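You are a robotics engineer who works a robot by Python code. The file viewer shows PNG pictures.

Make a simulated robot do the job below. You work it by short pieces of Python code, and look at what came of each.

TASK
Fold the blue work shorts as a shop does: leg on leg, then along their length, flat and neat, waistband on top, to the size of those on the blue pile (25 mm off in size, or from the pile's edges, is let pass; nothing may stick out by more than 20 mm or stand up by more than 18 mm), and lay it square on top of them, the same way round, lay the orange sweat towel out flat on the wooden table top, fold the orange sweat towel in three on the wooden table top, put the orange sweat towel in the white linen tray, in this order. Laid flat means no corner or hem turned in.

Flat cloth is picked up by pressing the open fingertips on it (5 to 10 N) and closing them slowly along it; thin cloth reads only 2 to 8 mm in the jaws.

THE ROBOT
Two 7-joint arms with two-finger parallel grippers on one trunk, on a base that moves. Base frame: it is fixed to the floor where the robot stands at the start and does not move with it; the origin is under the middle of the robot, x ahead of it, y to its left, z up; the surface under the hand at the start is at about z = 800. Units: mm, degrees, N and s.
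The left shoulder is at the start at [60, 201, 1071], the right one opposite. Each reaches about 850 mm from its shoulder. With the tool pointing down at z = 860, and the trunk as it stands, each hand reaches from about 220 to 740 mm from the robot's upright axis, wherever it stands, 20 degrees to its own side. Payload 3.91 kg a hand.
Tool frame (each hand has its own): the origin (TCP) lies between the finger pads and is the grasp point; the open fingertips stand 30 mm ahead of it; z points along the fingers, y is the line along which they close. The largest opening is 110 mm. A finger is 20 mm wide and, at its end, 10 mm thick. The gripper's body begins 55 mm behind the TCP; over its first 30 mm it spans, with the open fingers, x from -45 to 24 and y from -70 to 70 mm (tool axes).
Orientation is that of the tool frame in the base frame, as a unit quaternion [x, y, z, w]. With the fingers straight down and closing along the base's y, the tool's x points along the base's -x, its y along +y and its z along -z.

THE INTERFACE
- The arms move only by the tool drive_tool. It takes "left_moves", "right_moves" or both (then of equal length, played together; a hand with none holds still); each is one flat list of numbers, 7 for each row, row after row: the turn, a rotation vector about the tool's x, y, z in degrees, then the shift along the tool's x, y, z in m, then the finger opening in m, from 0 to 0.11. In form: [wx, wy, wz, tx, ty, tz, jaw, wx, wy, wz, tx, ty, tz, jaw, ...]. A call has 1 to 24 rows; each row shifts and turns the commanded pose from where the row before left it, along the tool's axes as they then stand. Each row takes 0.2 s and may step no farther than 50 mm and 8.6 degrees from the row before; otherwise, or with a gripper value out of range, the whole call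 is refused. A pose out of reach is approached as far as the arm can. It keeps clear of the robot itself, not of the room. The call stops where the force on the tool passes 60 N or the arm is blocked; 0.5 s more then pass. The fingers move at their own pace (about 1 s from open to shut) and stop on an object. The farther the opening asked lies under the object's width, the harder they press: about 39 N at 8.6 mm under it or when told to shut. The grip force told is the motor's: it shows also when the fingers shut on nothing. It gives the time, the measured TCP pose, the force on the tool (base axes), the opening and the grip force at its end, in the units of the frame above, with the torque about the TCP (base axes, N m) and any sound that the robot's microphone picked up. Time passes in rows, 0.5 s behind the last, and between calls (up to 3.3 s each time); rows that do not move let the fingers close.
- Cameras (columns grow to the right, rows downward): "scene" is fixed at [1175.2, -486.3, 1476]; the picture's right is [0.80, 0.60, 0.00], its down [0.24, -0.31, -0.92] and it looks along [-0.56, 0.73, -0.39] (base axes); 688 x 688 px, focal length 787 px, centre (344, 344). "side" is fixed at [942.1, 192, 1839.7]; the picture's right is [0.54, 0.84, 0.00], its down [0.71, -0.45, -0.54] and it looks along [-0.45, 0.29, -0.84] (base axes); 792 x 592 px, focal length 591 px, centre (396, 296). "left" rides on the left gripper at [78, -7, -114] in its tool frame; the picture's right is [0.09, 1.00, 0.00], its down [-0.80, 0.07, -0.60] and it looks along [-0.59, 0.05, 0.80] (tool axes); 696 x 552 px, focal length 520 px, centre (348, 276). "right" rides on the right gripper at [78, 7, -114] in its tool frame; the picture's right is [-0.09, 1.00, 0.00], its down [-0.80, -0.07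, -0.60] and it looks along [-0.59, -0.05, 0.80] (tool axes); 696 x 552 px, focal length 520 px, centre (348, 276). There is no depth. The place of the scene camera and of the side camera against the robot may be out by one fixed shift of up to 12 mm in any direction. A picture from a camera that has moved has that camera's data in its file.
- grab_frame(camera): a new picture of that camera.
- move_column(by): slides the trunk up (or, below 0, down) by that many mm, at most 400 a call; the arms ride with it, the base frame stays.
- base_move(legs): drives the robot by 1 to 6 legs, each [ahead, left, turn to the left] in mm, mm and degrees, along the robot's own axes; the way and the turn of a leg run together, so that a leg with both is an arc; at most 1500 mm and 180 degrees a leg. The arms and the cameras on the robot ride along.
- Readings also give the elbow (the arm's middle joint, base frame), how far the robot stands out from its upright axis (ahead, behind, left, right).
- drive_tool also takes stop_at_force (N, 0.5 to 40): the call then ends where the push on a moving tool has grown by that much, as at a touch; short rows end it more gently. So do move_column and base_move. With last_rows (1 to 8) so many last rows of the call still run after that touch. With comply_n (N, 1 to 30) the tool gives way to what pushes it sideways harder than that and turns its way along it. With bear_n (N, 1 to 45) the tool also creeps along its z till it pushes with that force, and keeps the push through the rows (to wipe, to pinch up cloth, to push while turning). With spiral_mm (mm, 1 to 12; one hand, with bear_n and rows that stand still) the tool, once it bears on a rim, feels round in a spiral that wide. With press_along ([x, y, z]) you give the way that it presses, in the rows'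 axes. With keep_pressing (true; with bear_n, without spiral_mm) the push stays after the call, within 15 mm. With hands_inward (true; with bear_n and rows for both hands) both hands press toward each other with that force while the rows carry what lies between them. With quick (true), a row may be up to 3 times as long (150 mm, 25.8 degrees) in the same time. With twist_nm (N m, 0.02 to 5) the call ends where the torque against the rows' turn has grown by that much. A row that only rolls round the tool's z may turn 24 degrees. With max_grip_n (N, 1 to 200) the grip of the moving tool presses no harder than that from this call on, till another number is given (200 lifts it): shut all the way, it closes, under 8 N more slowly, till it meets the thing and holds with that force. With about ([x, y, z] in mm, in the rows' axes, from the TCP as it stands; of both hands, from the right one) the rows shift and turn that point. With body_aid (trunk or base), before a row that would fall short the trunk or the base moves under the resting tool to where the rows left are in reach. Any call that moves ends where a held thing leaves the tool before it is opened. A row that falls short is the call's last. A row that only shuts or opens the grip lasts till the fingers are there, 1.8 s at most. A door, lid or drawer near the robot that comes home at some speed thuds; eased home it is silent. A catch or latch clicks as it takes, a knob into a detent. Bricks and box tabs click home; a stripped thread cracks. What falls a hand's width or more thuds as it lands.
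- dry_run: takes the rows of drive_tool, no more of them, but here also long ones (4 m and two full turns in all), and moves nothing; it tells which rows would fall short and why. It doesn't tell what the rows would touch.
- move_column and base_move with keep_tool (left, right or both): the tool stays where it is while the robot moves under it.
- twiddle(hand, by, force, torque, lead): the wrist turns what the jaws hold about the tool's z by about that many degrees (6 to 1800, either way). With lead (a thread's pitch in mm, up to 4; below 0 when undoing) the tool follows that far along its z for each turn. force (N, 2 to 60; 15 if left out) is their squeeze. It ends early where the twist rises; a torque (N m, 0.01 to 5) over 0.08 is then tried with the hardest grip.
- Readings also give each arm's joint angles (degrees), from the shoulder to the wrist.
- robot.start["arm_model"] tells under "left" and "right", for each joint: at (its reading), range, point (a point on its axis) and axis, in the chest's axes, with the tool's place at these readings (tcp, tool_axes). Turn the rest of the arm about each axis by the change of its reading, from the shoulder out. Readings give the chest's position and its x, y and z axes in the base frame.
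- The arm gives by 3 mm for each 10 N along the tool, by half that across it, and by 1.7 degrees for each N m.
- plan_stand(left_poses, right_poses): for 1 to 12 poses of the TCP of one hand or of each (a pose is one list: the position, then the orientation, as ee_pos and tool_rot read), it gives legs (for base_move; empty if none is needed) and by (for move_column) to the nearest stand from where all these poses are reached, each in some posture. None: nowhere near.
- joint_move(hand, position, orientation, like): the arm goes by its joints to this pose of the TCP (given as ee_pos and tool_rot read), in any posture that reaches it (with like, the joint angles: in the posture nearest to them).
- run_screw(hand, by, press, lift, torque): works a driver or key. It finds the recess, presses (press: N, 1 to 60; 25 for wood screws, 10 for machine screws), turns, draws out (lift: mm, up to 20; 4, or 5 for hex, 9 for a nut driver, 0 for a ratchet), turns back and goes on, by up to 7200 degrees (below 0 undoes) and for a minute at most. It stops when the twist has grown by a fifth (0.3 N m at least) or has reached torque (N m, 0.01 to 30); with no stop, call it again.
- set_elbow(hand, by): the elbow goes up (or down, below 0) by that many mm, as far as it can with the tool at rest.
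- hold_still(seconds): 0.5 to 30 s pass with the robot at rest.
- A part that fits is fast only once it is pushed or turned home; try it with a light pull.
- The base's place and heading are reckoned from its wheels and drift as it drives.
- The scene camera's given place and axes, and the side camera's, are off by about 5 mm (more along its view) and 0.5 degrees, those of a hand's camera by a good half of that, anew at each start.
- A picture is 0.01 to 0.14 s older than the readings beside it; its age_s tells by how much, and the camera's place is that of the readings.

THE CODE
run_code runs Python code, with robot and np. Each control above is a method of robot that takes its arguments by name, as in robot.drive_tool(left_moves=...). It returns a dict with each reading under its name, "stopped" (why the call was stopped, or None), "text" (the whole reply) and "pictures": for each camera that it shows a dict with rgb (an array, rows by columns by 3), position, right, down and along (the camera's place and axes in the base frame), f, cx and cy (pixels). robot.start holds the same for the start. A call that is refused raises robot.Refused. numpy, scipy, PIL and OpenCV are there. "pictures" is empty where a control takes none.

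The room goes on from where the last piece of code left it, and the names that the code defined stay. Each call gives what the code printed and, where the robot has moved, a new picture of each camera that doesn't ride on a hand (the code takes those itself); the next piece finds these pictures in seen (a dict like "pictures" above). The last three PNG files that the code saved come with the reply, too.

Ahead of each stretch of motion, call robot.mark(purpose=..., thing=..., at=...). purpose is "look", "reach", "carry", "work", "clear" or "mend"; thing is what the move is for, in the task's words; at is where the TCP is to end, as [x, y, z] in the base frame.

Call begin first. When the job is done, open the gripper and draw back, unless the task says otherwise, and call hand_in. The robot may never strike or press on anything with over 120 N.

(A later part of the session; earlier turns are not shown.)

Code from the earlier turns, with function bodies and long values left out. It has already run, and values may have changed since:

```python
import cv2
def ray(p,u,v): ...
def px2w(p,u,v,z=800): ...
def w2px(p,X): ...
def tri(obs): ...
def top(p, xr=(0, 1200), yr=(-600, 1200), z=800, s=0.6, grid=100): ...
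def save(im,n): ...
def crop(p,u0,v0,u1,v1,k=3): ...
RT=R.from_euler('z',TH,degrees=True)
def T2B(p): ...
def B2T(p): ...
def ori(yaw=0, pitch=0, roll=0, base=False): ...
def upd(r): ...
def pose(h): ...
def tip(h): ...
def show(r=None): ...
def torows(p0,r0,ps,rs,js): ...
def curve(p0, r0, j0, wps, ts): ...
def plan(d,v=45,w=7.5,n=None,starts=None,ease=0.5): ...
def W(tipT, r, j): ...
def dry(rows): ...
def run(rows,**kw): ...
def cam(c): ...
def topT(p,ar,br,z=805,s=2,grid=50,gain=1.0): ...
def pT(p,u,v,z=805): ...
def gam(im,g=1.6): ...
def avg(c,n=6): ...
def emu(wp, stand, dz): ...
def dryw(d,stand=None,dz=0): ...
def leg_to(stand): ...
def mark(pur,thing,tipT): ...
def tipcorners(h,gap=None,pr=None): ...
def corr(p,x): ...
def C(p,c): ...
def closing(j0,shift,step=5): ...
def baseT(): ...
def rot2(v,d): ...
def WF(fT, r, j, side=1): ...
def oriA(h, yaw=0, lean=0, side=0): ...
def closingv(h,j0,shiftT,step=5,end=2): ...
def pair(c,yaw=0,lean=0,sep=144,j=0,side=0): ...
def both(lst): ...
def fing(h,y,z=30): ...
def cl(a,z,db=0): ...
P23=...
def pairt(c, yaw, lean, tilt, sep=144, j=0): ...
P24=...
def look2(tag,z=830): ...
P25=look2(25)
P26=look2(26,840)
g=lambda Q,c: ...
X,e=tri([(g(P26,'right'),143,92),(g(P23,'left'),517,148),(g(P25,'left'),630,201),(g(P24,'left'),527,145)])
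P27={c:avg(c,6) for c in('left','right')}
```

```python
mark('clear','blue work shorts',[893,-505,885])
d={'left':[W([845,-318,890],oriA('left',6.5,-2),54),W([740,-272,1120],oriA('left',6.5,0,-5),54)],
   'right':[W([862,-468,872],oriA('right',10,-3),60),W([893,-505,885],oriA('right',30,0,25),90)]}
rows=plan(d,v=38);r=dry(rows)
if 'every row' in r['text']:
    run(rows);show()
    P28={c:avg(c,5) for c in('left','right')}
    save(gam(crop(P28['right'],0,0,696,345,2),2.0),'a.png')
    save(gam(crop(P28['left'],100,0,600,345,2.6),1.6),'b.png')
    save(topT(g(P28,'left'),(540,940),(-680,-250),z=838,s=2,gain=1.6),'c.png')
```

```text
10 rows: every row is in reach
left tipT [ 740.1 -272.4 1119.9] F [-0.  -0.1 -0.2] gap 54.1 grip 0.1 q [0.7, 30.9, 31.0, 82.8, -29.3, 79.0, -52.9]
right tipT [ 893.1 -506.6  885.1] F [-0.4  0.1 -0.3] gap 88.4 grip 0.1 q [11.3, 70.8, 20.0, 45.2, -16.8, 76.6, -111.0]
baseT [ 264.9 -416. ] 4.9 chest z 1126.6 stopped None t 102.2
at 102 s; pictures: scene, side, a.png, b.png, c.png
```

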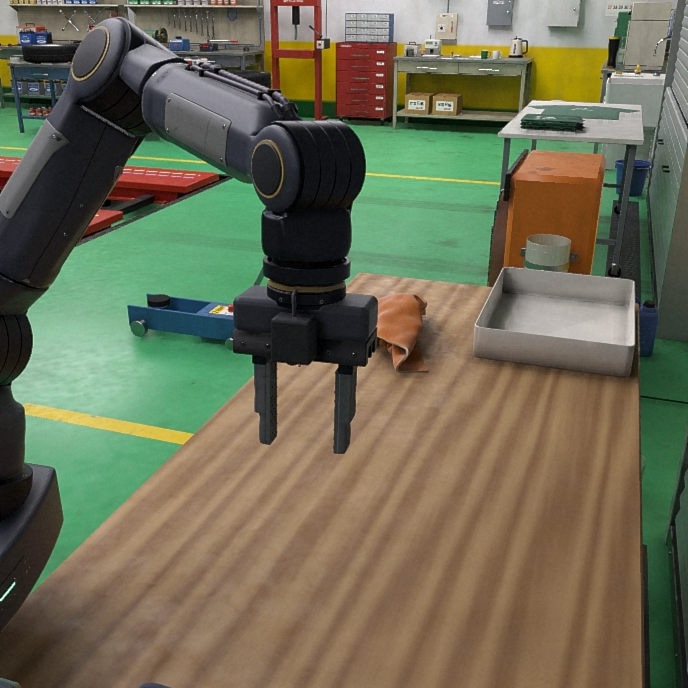

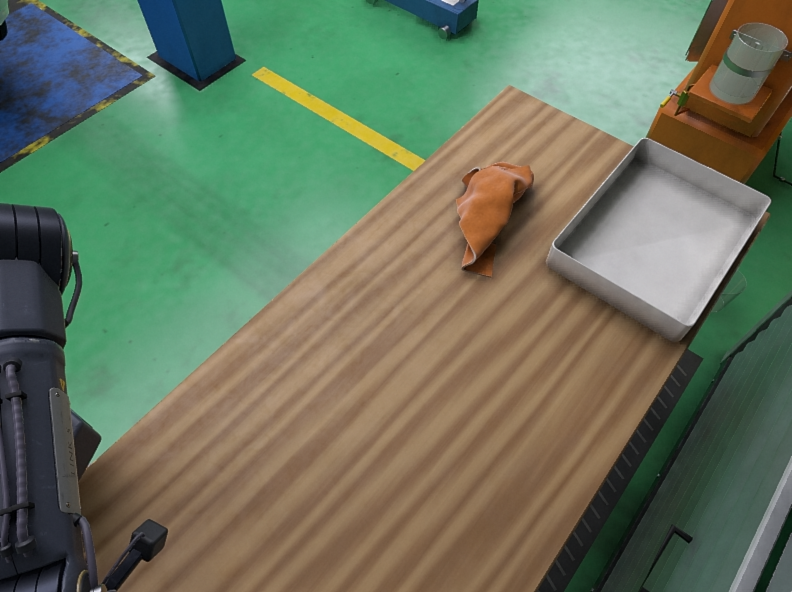

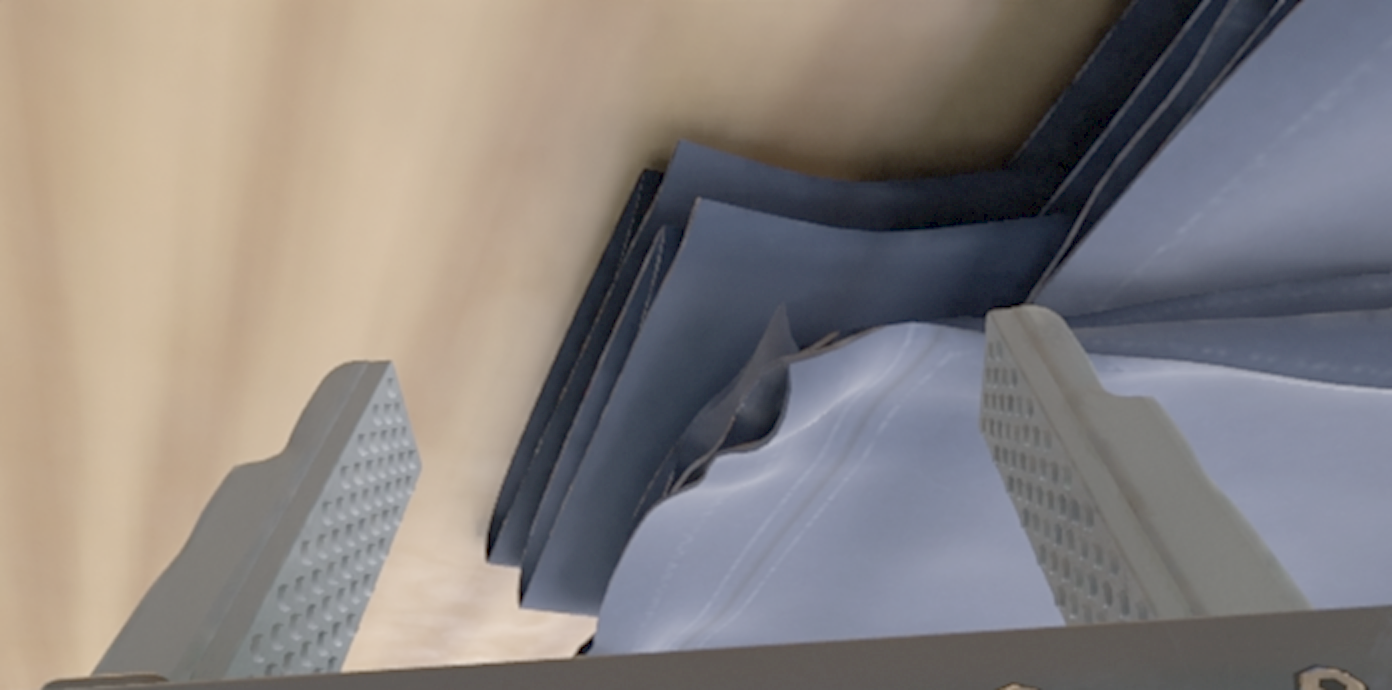

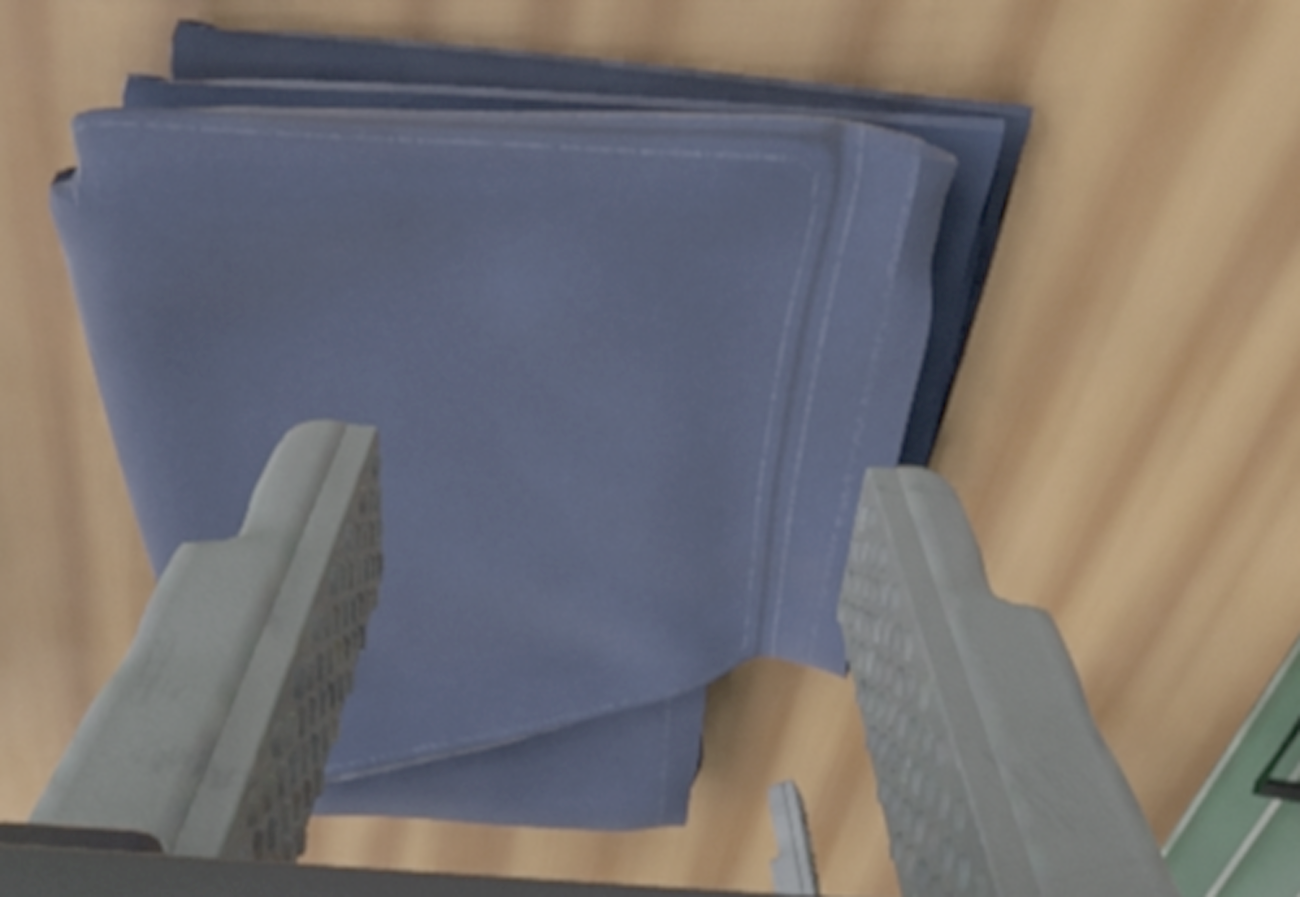

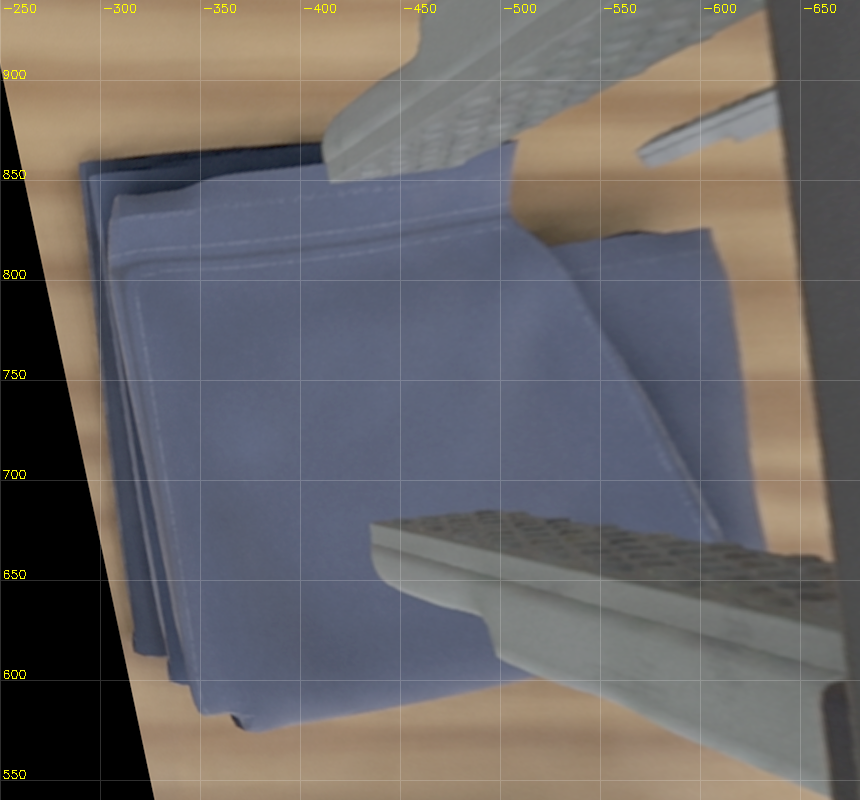

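```python
Lf,Rf=g(P28,'left'),g(P28,'right')
def tt(name,*o):
    X,e=tri(list(o));print(name,np.round(B2T(X),1),[x.tolist() for x in e])
tt('upper waist corner R',(Lf,426.3,259.6),(Rf,395,182))
tt('upper waist corner R (27)',(g(P27,'right'),321,128),(Rf,395,182))
tt('band seam at right edge',(Lf,393.5,252.5),(Rf,467,162))
tt('pile corner',(Rf,349,99),(g(P23,'left'),517,148),(g(P25,'left'),630,201))
tt('left waist corner',(Lf,468,62),(g(P27,'left'),347,149))
print('lower corner on pile',pT(Rf,391,152,825),pT(Rf,391,152,830),'foot line',pT(Rf,345,212,824),pT(Rf,320,255,824))
save(gam(crop(P28['right'],270,120,500,335,6),2.3),'a.png')
save(gam(crop(P28['left'],105,0,200,120,9),1.9),'b.png')
```

```text
upper waist corner R [ 863.4 -491.5  858.9] [[-0.6, 0.1], [-1.5, -0.1]]
upper waist corner R (27) [ 864.2 -493.4  860.6] [[0.3, -0.4], [-0.3, 0.1]]
band seam at right edge [ 833.4 -499.9  845.4] [[-0.3, 0.1], [-0.9, -0.1]]
pile corner [ 881.8 -489.3  822.1] [[-4.8, 1.9], [-0.7, 0.1], [-1.3, 0.7]]
left waist corner [ 842.2 -308.   840.3] [[0.0, 0.0], [-0.1, -0.2]]
lower corner on pile [ 851.3 -473.6  825. ] [ 854.4 -478.3  830. ] foot line [ 849.7 -422.9  824. ] [ 844.4 -377.3  824. ]
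at 102 s; pictures: a.png, b.png
```

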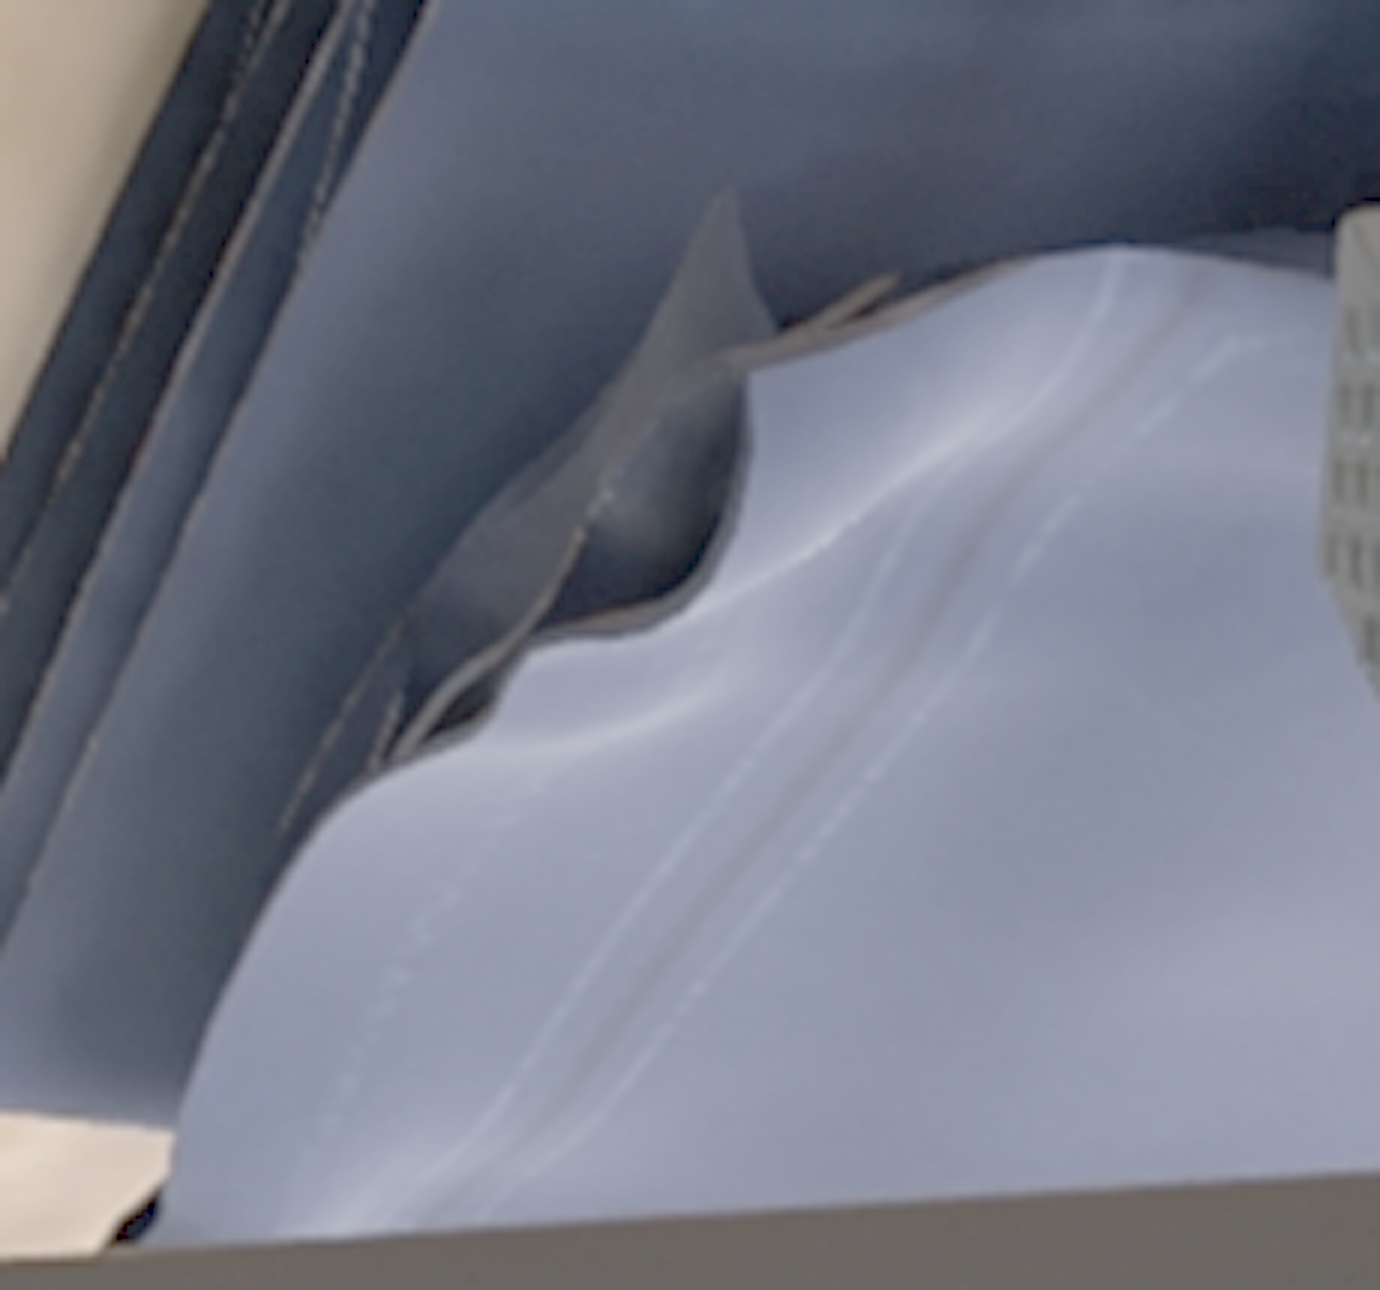

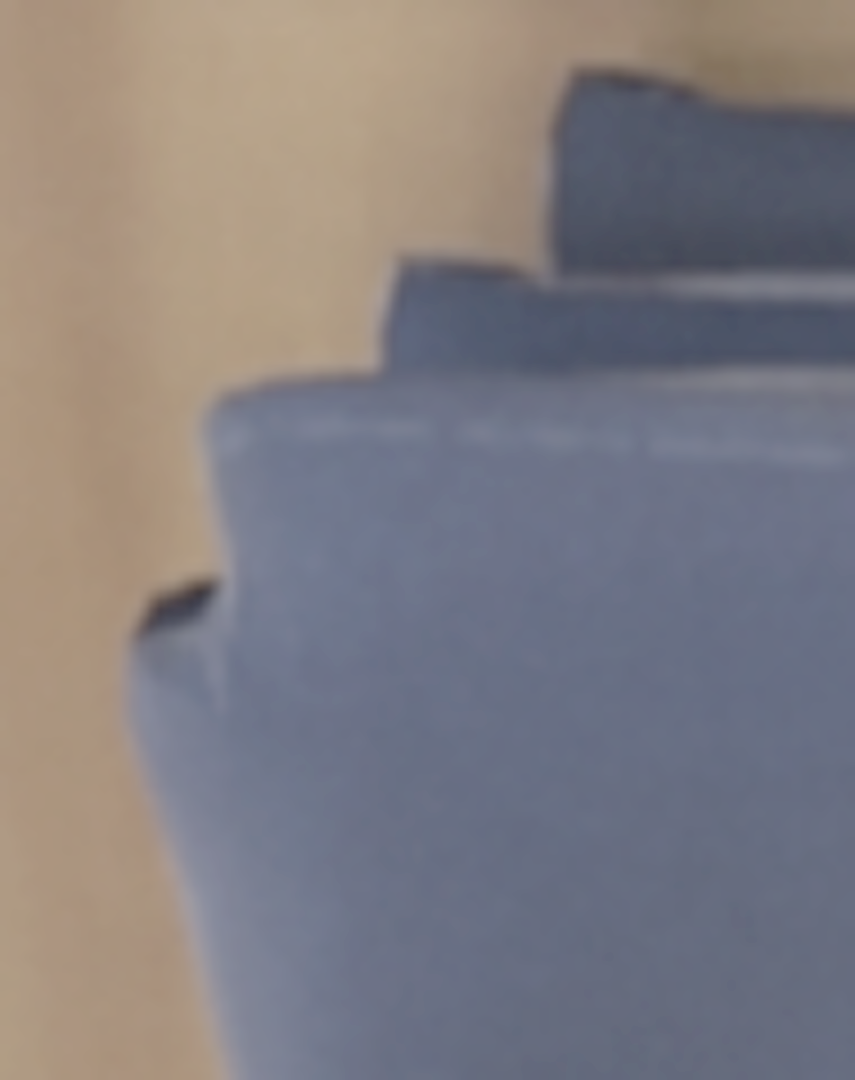

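```python
mark('mend','blue work shorts',[826,-462,833])
oL,oR=oriA('left',6.5,0,-3),oriA('right',14,0,5)
d={'left':[W([820,-325,930],oL,4),W([834,-334,876],oL,4)],'right':[W([868,-478,888],oriA('right',20,0,13),20),W([850,-462,878],oR,4)]}
rows=plan(d,v=38);r=dry(rows)
if 'every row' in r['text']:
    run(rows)
    d={'left':[W([835,-334,852],oL,4),W([822,-335.5,842],oL,4),W([813,-336.5,835],oL,4)],
       'right':[W([851,-462,852],oR,4),W([836,-463.5,842],oR,4),W([826,-464.5,834],oR,4)]}
    run(plan(d,v=7,ease=0.3));show()
    P29={c:avg(c,4) for c in('left','right')}
    save(np.hstack([gam(crop(P29['left'],180,30,520,345,2.5),2.0),gam(crop(P29['right'],170,20,510,335,2.5),2.0)]),'a.png')
```

```text
8 rows: every row is in reach
left tipT [ 815.6 -336.1  838. ] F [3.8 0.5 7.2] gap 3.5 grip 0.1 q [-4.5, 68.1, 18.3, 73.7, -44.9, 52.6, -43.8]
right tipT [ 829.1 -464.2  838.5] F [4.4 0.4 9.5] gap 3.1 grip 0.0 q [-4.0, 61.9, 4.5, 77.8, -27.1, 45.4, -72.7]
baseT [ 265. -416.] 4.9 chest z 1126.8 stopped None t 107.3
at 107 s; pictures: scene, side, a.png
```

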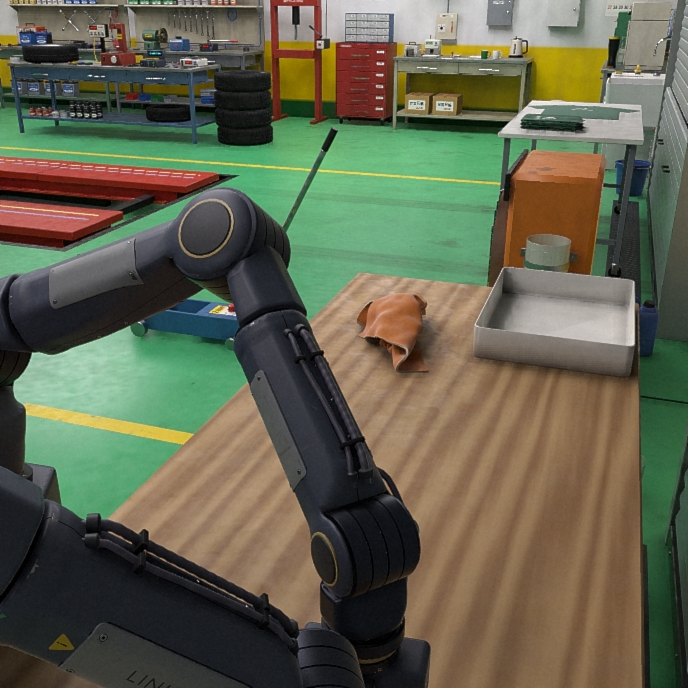

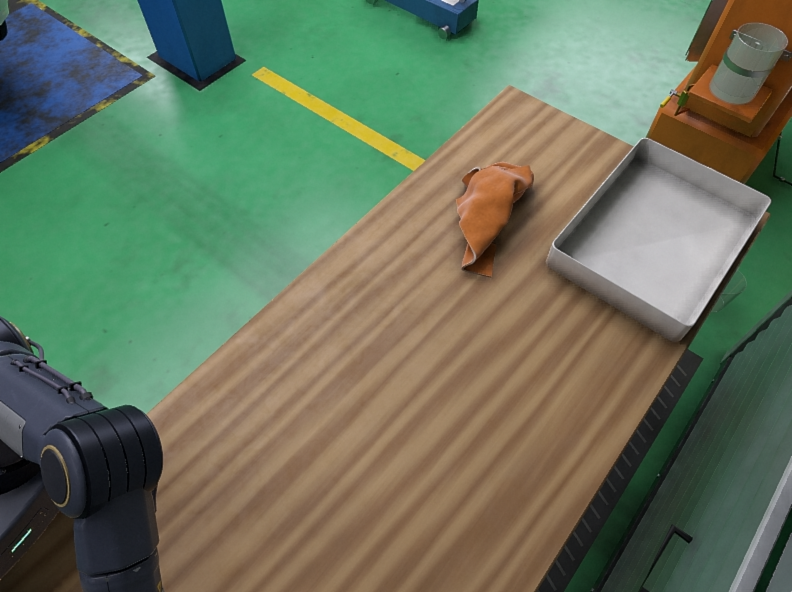

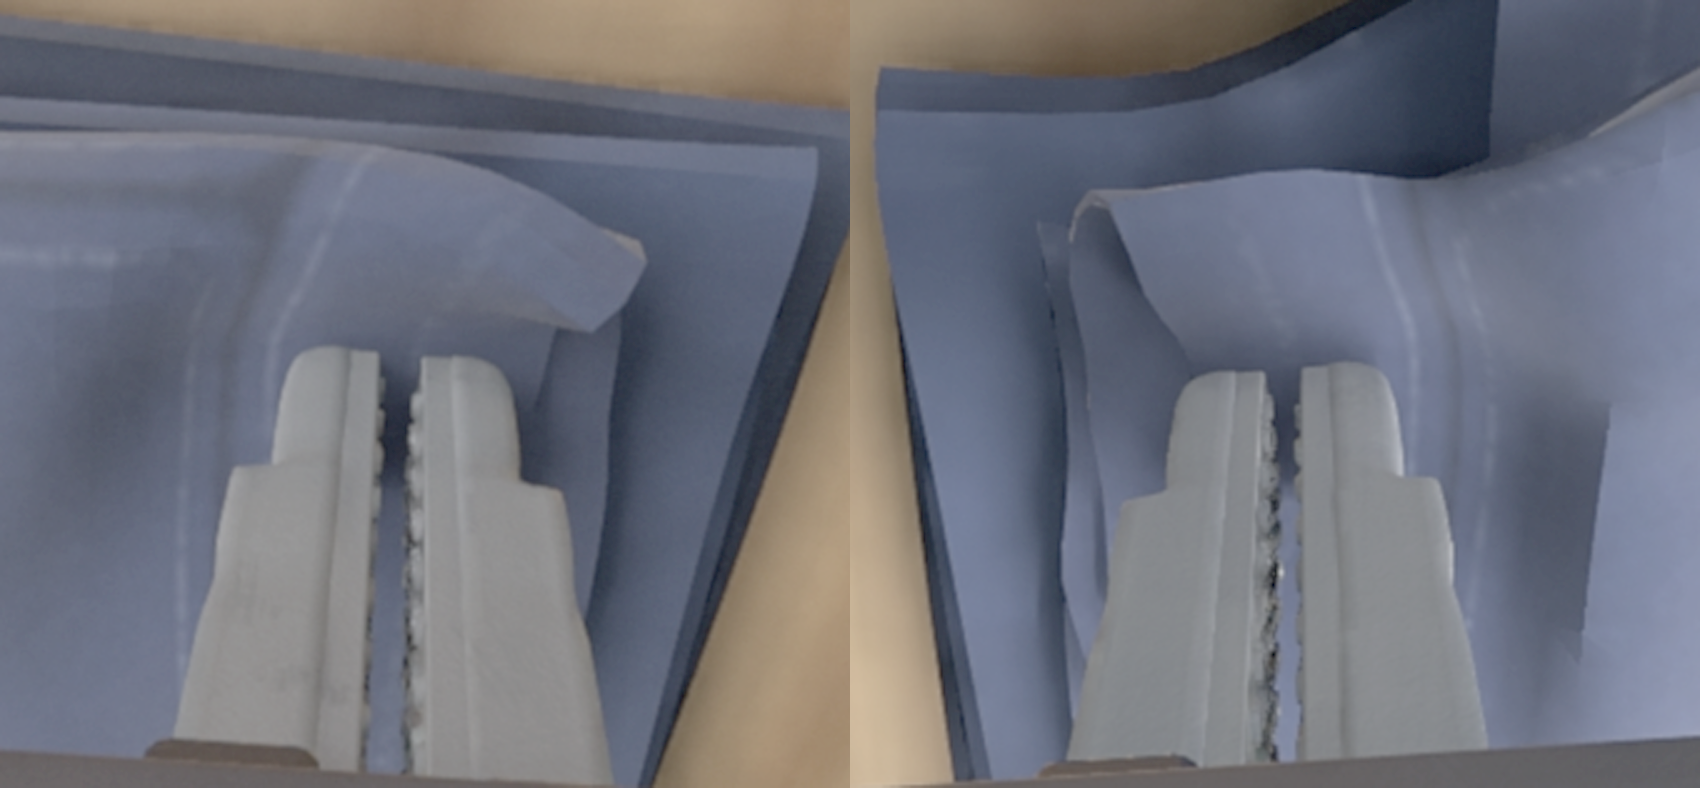

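```python
Rr,L=g(P29,'right'),g(P29,'left')
print('R lower corner',pT(Rr,245,109,832),'lower edge',pT(Rr,256,240,832),'second',pT(Rr,268,200,836),'top',pT(Rr,305,160,838),'| L lower',pT(L,428,160,832),pT(L,421,250,832),'top',pT(L,398,180,838))
def shiftrows(h,vT,n,j): 
    v=pose(h)[1].inv().apply(T2B(vT))/1000/n;return [0,0,0,*map(float,v),j]*n
u=np.array([np.cos(np.radians(6.5)),np.sin(np.radians(6.5)),0])
r=upd(robot.drive_tool(left_moves=shiftrows('left',u*20+[0,0,1],5,.004),right_moves=shiftrows('right',u*22+[0,0,2],5,.004),bear_n=4));show()
P30={c:avg(c,4) for c in('left','right')}
save(np.hstack([gam(crop(P30['left'],180,30,520,345,2.5),2.0),gam(crop(P30['right'],170,20,510,335,2.5),2.0)]),'a.png')
```

```text
R lower corner [ 860.2 -485.   832. ] lower edge [ 855.3 -437.9  832. ] second [ 851.8 -457.7  836. ] top [ 841.6 -474.7  838. ] | L lower [ 839.6 -320.2  832. ] [ 847.5 -352.8  832. ] top [ 831.3 -325.6  838. ]
left tipT [ 832.2 -334.5  838.2] F [-1.4 -0.3  2.8] gap 4.2 grip 0.5 q [-4.3, 70.3, 19.0, 68.1, -43.7, 55.8, -46.9]
right tipT [ 846.8 -462.1  839.3] F [-2.4 -0.5  3.4] gap 3.1 grip 0.2 q [-3.5, 64.4, 5.3, 71.6, -26.3, 49.7, -74.6]
baseT [ 264.9 -416. ] 4.9 chest z 1126.6 stopped None t 108.8
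at 109 s; pictures: scene, side, a.png
```

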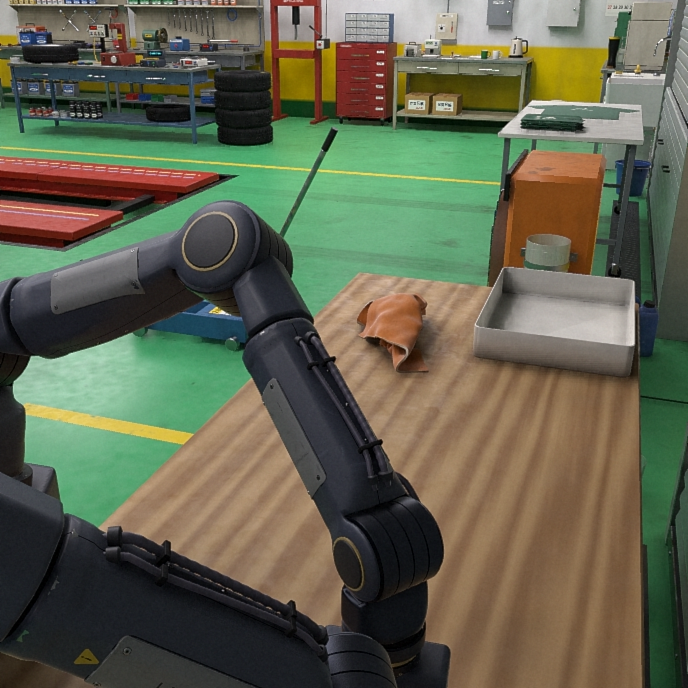

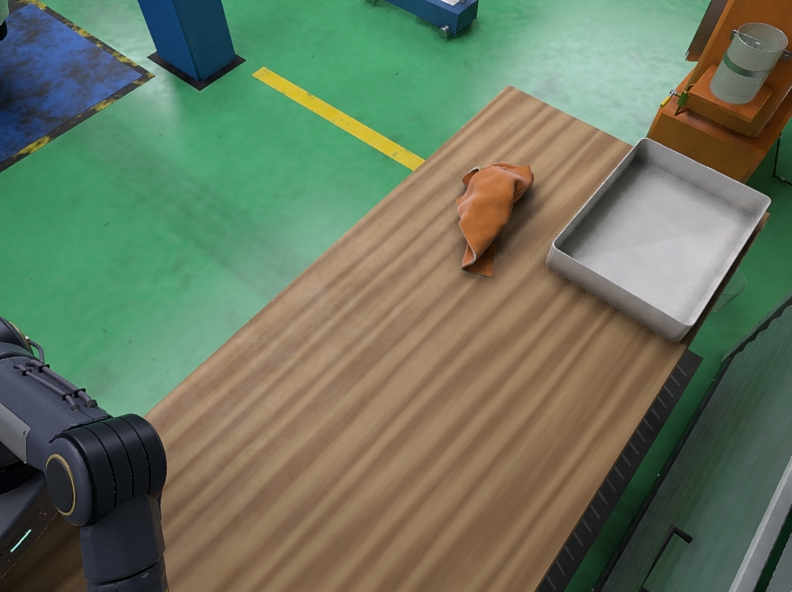

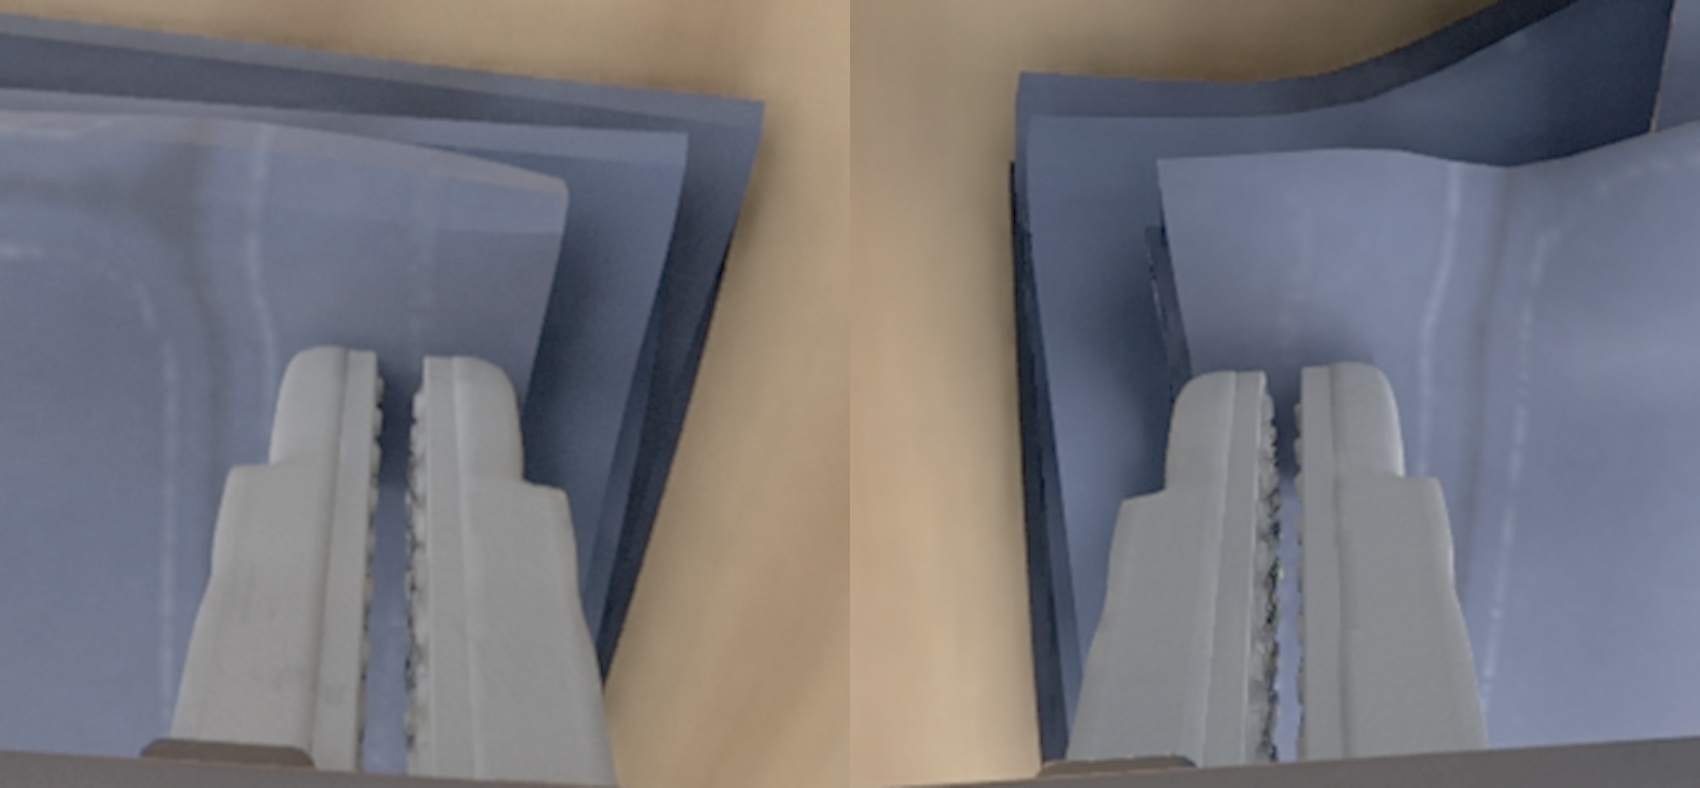

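```python
r=upd(robot.drive_tool(left_moves=shiftrows('left',u*10+[0,1,0.5],3,.004),right_moves=shiftrows('right',u*11+[0,1,0.5],3,.004),bear_n=2.5));show()
mark('clear','blue work shorts',[700,-660,1000])
d={'left':[W([843,-331,875],oL,10),W([715,-255,1040],oriA('left',6.5,0,-10),100)],
   'right':[W([858,-461,876],oR,10),W([720,-650,1000],oriA('right',6.5,0,14),100)]}
rows=plan(d,v=38);r=dry(rows)
if 'every row' in r['text']:
    run(rows);show()
    P31={c:avg(c,8) for c in('left','right')}
    save(np.vstack([gam(crop(P31['left'],0,0,696,345,2),1.6),gam(crop(P31['right'],0,0,696,345,2),1.6)]),'a.png')
    save(np.hstack([topT(g(P31,c),(540,940),(-680,-250),z=842,s=2,gain=1.6) for c in('left','right')]),'c.png')
```

```text
left tipT [ 842.3 -331.9  837.7] F [-0.7 -0.3  0.7] gap 4.2 grip 0.4 q [-4.2, 71.3, 19.1, 65.4, -43.5, 56.9, -48.3]
right tipT [ 858.4 -459.6  839.5] F [-2.1 -0.3  2.3] gap 3.3 grip 1.0 q [-3.5, 66.0, 5.8, 67.9, -26.1, 51.9, -75.9]
baseT [ 265. -416.] 4.9 chest z 1126.6 stopped None t 109.8
10 rows: every row is in reach
left tipT [ 715.1 -254.6 1039. ] F [-0.1 -0.1  0. ] gap 100.1 grip 0.0 q [10.1, 29.8, 30.4, 98.2, -28.0, 60.9, -56.6]
right tipT [ 719.1 -650.3  999.3] F [-0.  -0.1 -0.6] gap 100.1 grip 0.1 q [22.3, 21.6, 11.3, 102.7, -12.3, 55.2, -96.5]
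baseT [ 264.9 -416. ] 4.9 chest z 1126.7 stopped None t 112.3
at 112 s; pictures: scene, side, a.png, c.png
```

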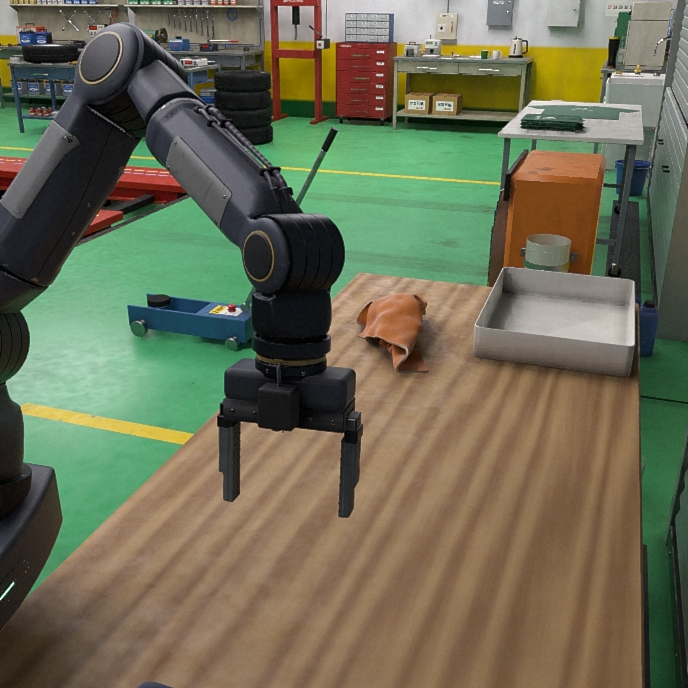

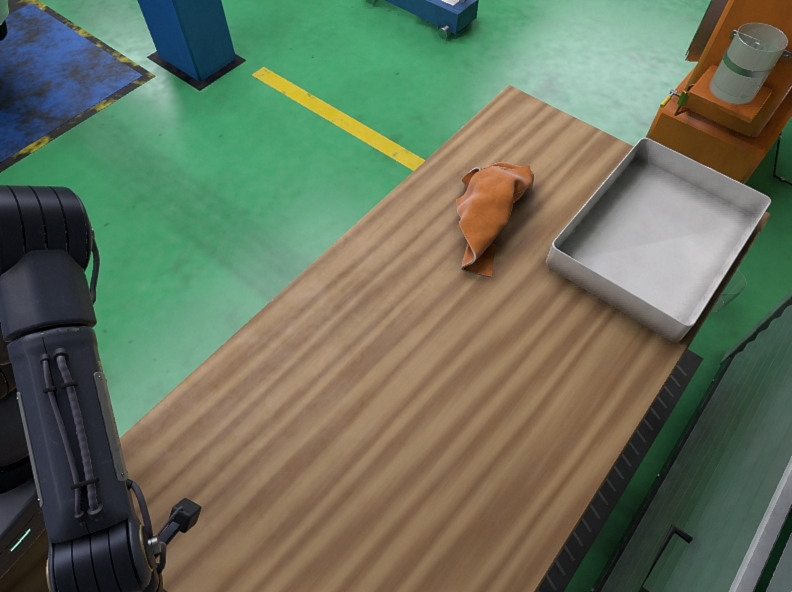

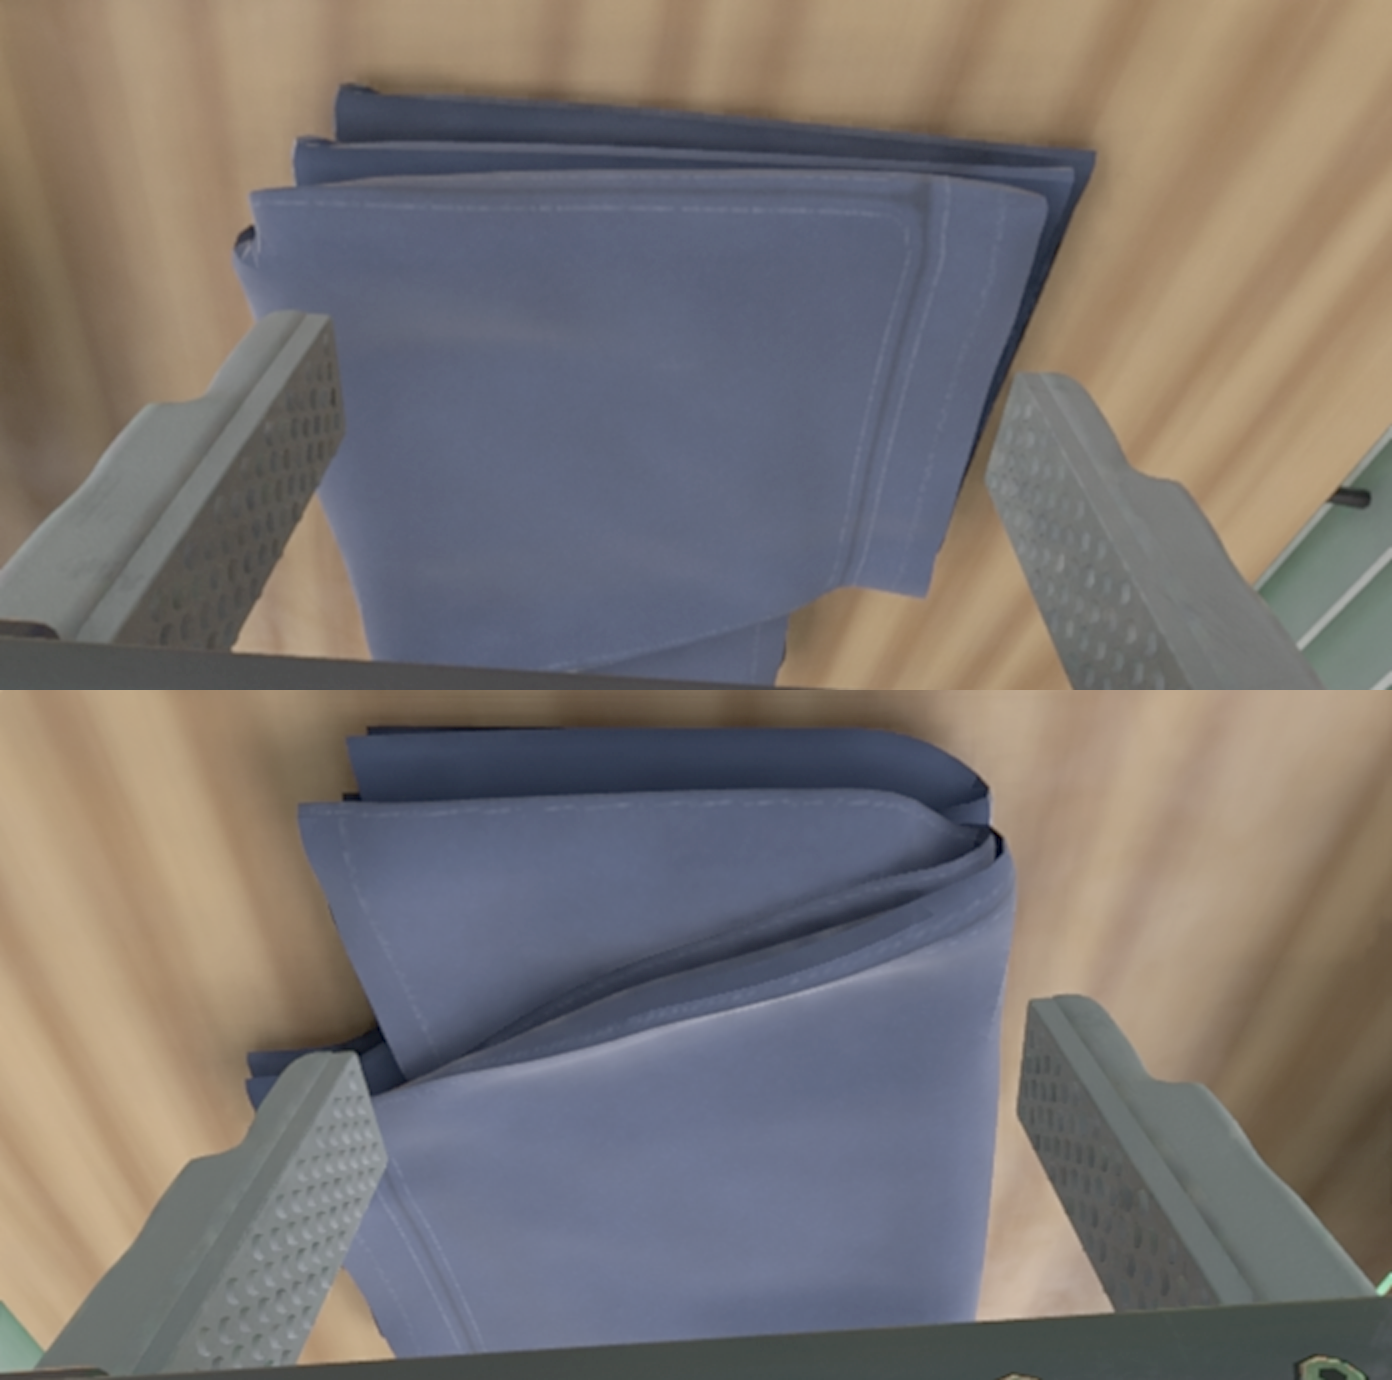

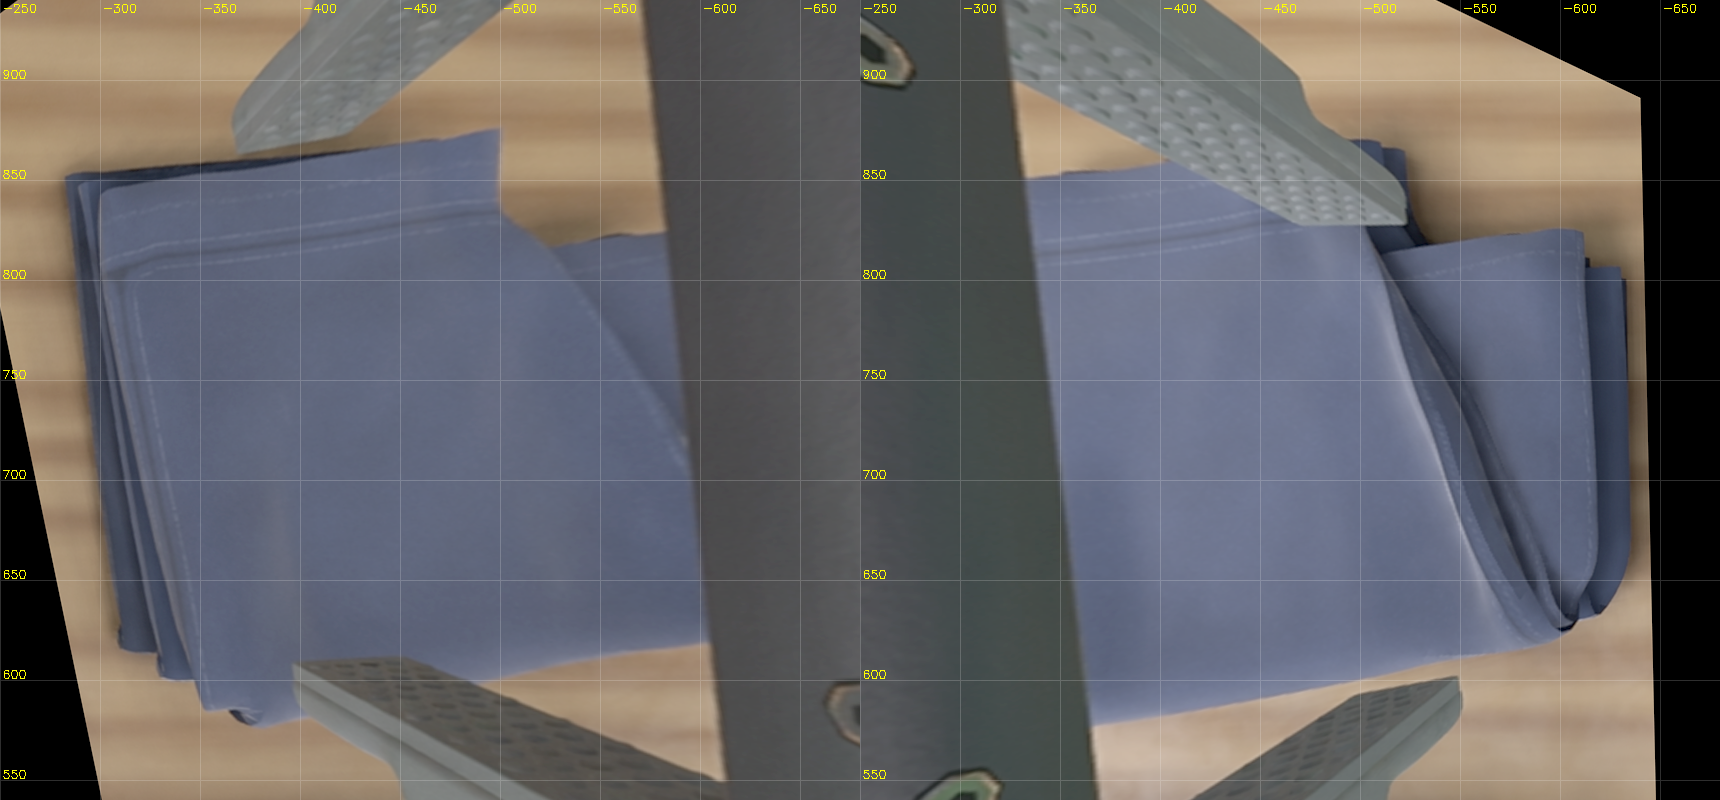

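```python
from scipy import ndimage as ndi
def avgf(c,n):
    ps=[robot.grab_frame(camera=c)['pictures'][c] for i in range(n)]
    p=dict(ps[-1]);p['rgb']=np.mean([q['rgb'] for q in ps],0).astype(np.float32);return C(p,c)
def rectf(p,ar,br,z,s=1):
    H=int((ar[1]-ar[0])*s);Wd=int((br[1]-br[0])*s)
    X=np.stack(np.meshgrid(ar[1]-np.arange(H)/s,br[1]-np.arange(Wd)/s,indexing='ij'),-1);X=np.concatenate([X,np.full((H,Wd,1),z)],-1)
    uv=w2px(p,RT.apply(X.reshape(-1,3)).reshape(H,Wd,3)).astype(np.float32)
    return cv2.remap(p['rgb'].mean(2).astype(np.float32),uv[...,0],uv[...,1],cv2.INTER_CUBIC)
FL,FR=avgf('left',16),avgf('right',16)
def sweep(A,B,ar,br,zs,win=14,das=(-2,-1,0,1,2)):
    hp=lambda im:(lambda l:ndi.gaussian_filter(l,1.3)-ndi.gaussian_filter(l,5))(np.log(np.maximum(im,1)))
    out=[]
    for z in zs:
        a=np.clip(hp(rectf(A,ar,br,z)),-.015,.015);b0=np.clip(hp(rectf(B,ar,br,z)),-.015,.015);G=lambda x:ndi.gaussian_filter(x,win)
        out.append([G(a*b)/np.sqrt(G(a*a)*G(b*b)+1e-14) for b in[np.roll(b0,k,0) for k in das]])
    return np.array(out)
ar,br=(560,900),(-640,-290);zs=np.arange(832,880,1.0)
V=sweep(FL,FR,ar,br,zs)
print('mean peak per row offset',V.max(0)[:,60:300,80:250].mean((1,2)).round(3))
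k=V.max(0)[:,60:300,80:250].mean((1,2)).argmax();Vz=V[:,k];Z=zs[Vz.argmax(0)];Cq=Vz.max(0)
print('b:  ',*['%7d'%b for b in range(-360,-581,-20)])
for a in range(860,590,-20): print(a,*['%4d/%02d'%(Z[ar[1]-a,br[1]-b],int(Cq[ar[1]-a,br[1]-b]*100)) for b in range(-360,-581,-20)])
save(np.vstack([gam(crop(P31['right'],180,40,520,220,4),1.8),gam(crop(P31['left'],120,230,460,345,4),1.8)]),'a.png')
```

```text
mean peak per row offset [0.36  0.382 0.381 0.354 0.332]
b:      -360    -380    -400    -420    -440    -460    -480    -500    -520    -540    -560    -580
860  835/16  840/00  832/-6  832/00  846/05  869/01  869/12  870/11  832/29  832/71  832/77  832/50
840  842/03  842/12  842/22  843/38  844/39  846/15  877/09  852/14  840/22  832/47  832/37  832/16
820  843/52  845/72  845/80  845/81  845/66  847/33  852/22  851/33  851/35  832/24  870/14  841/16
800  843/53  844/70  845/70  845/65  847/54  848/37  855/34  854/38  853/41  854/37  837/20  840/37
780  843/20  848/26  847/40  847/31  847/28  847/33  847/27  856/34  854/28  854/44  854/45  838/39
760  850/19  849/24  848/36  836/35  856/26  879/43  879/34  857/26  853/21  872/40  855/45  839/34
740  850/26  850/20  847/22  847/23  846/32  846/42  879/28  855/19  852/30  863/34  863/28  841/16
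720  846/25  857/33  842/18  846/42  846/60  846/52  846/32  846/18  865/27  865/39  867/26  847/35
700  857/45  857/57  840/28  846/38  846/61  846/48  846/40  846/31  865/18  866/26  877/25  843/26
680  856/49  856/61  867/36  847/35  846/58  847/51  847/36  857/22  864/17  851/26  875/18  832/28
660  871/42  855/55  836/49  836/27  847/59  847/53  847/40  862/47  864/40  855/32  873/25  877/27
640  852/44  835/40  837/43  837/30  847/29  848/29  876/45  863/53  843/63  857/70  858/60  876/32
620  834/40  836/39  837/29  837/18  846/13  849/09  876/17  843/44  843/67  843/67  857/47  857/28
600  877/23  840/35  838/28  859/25  844/23  844/07  876/00  841/20  832/28  832/27  842/24  843/14
at 112 s; pictures: a.png
```

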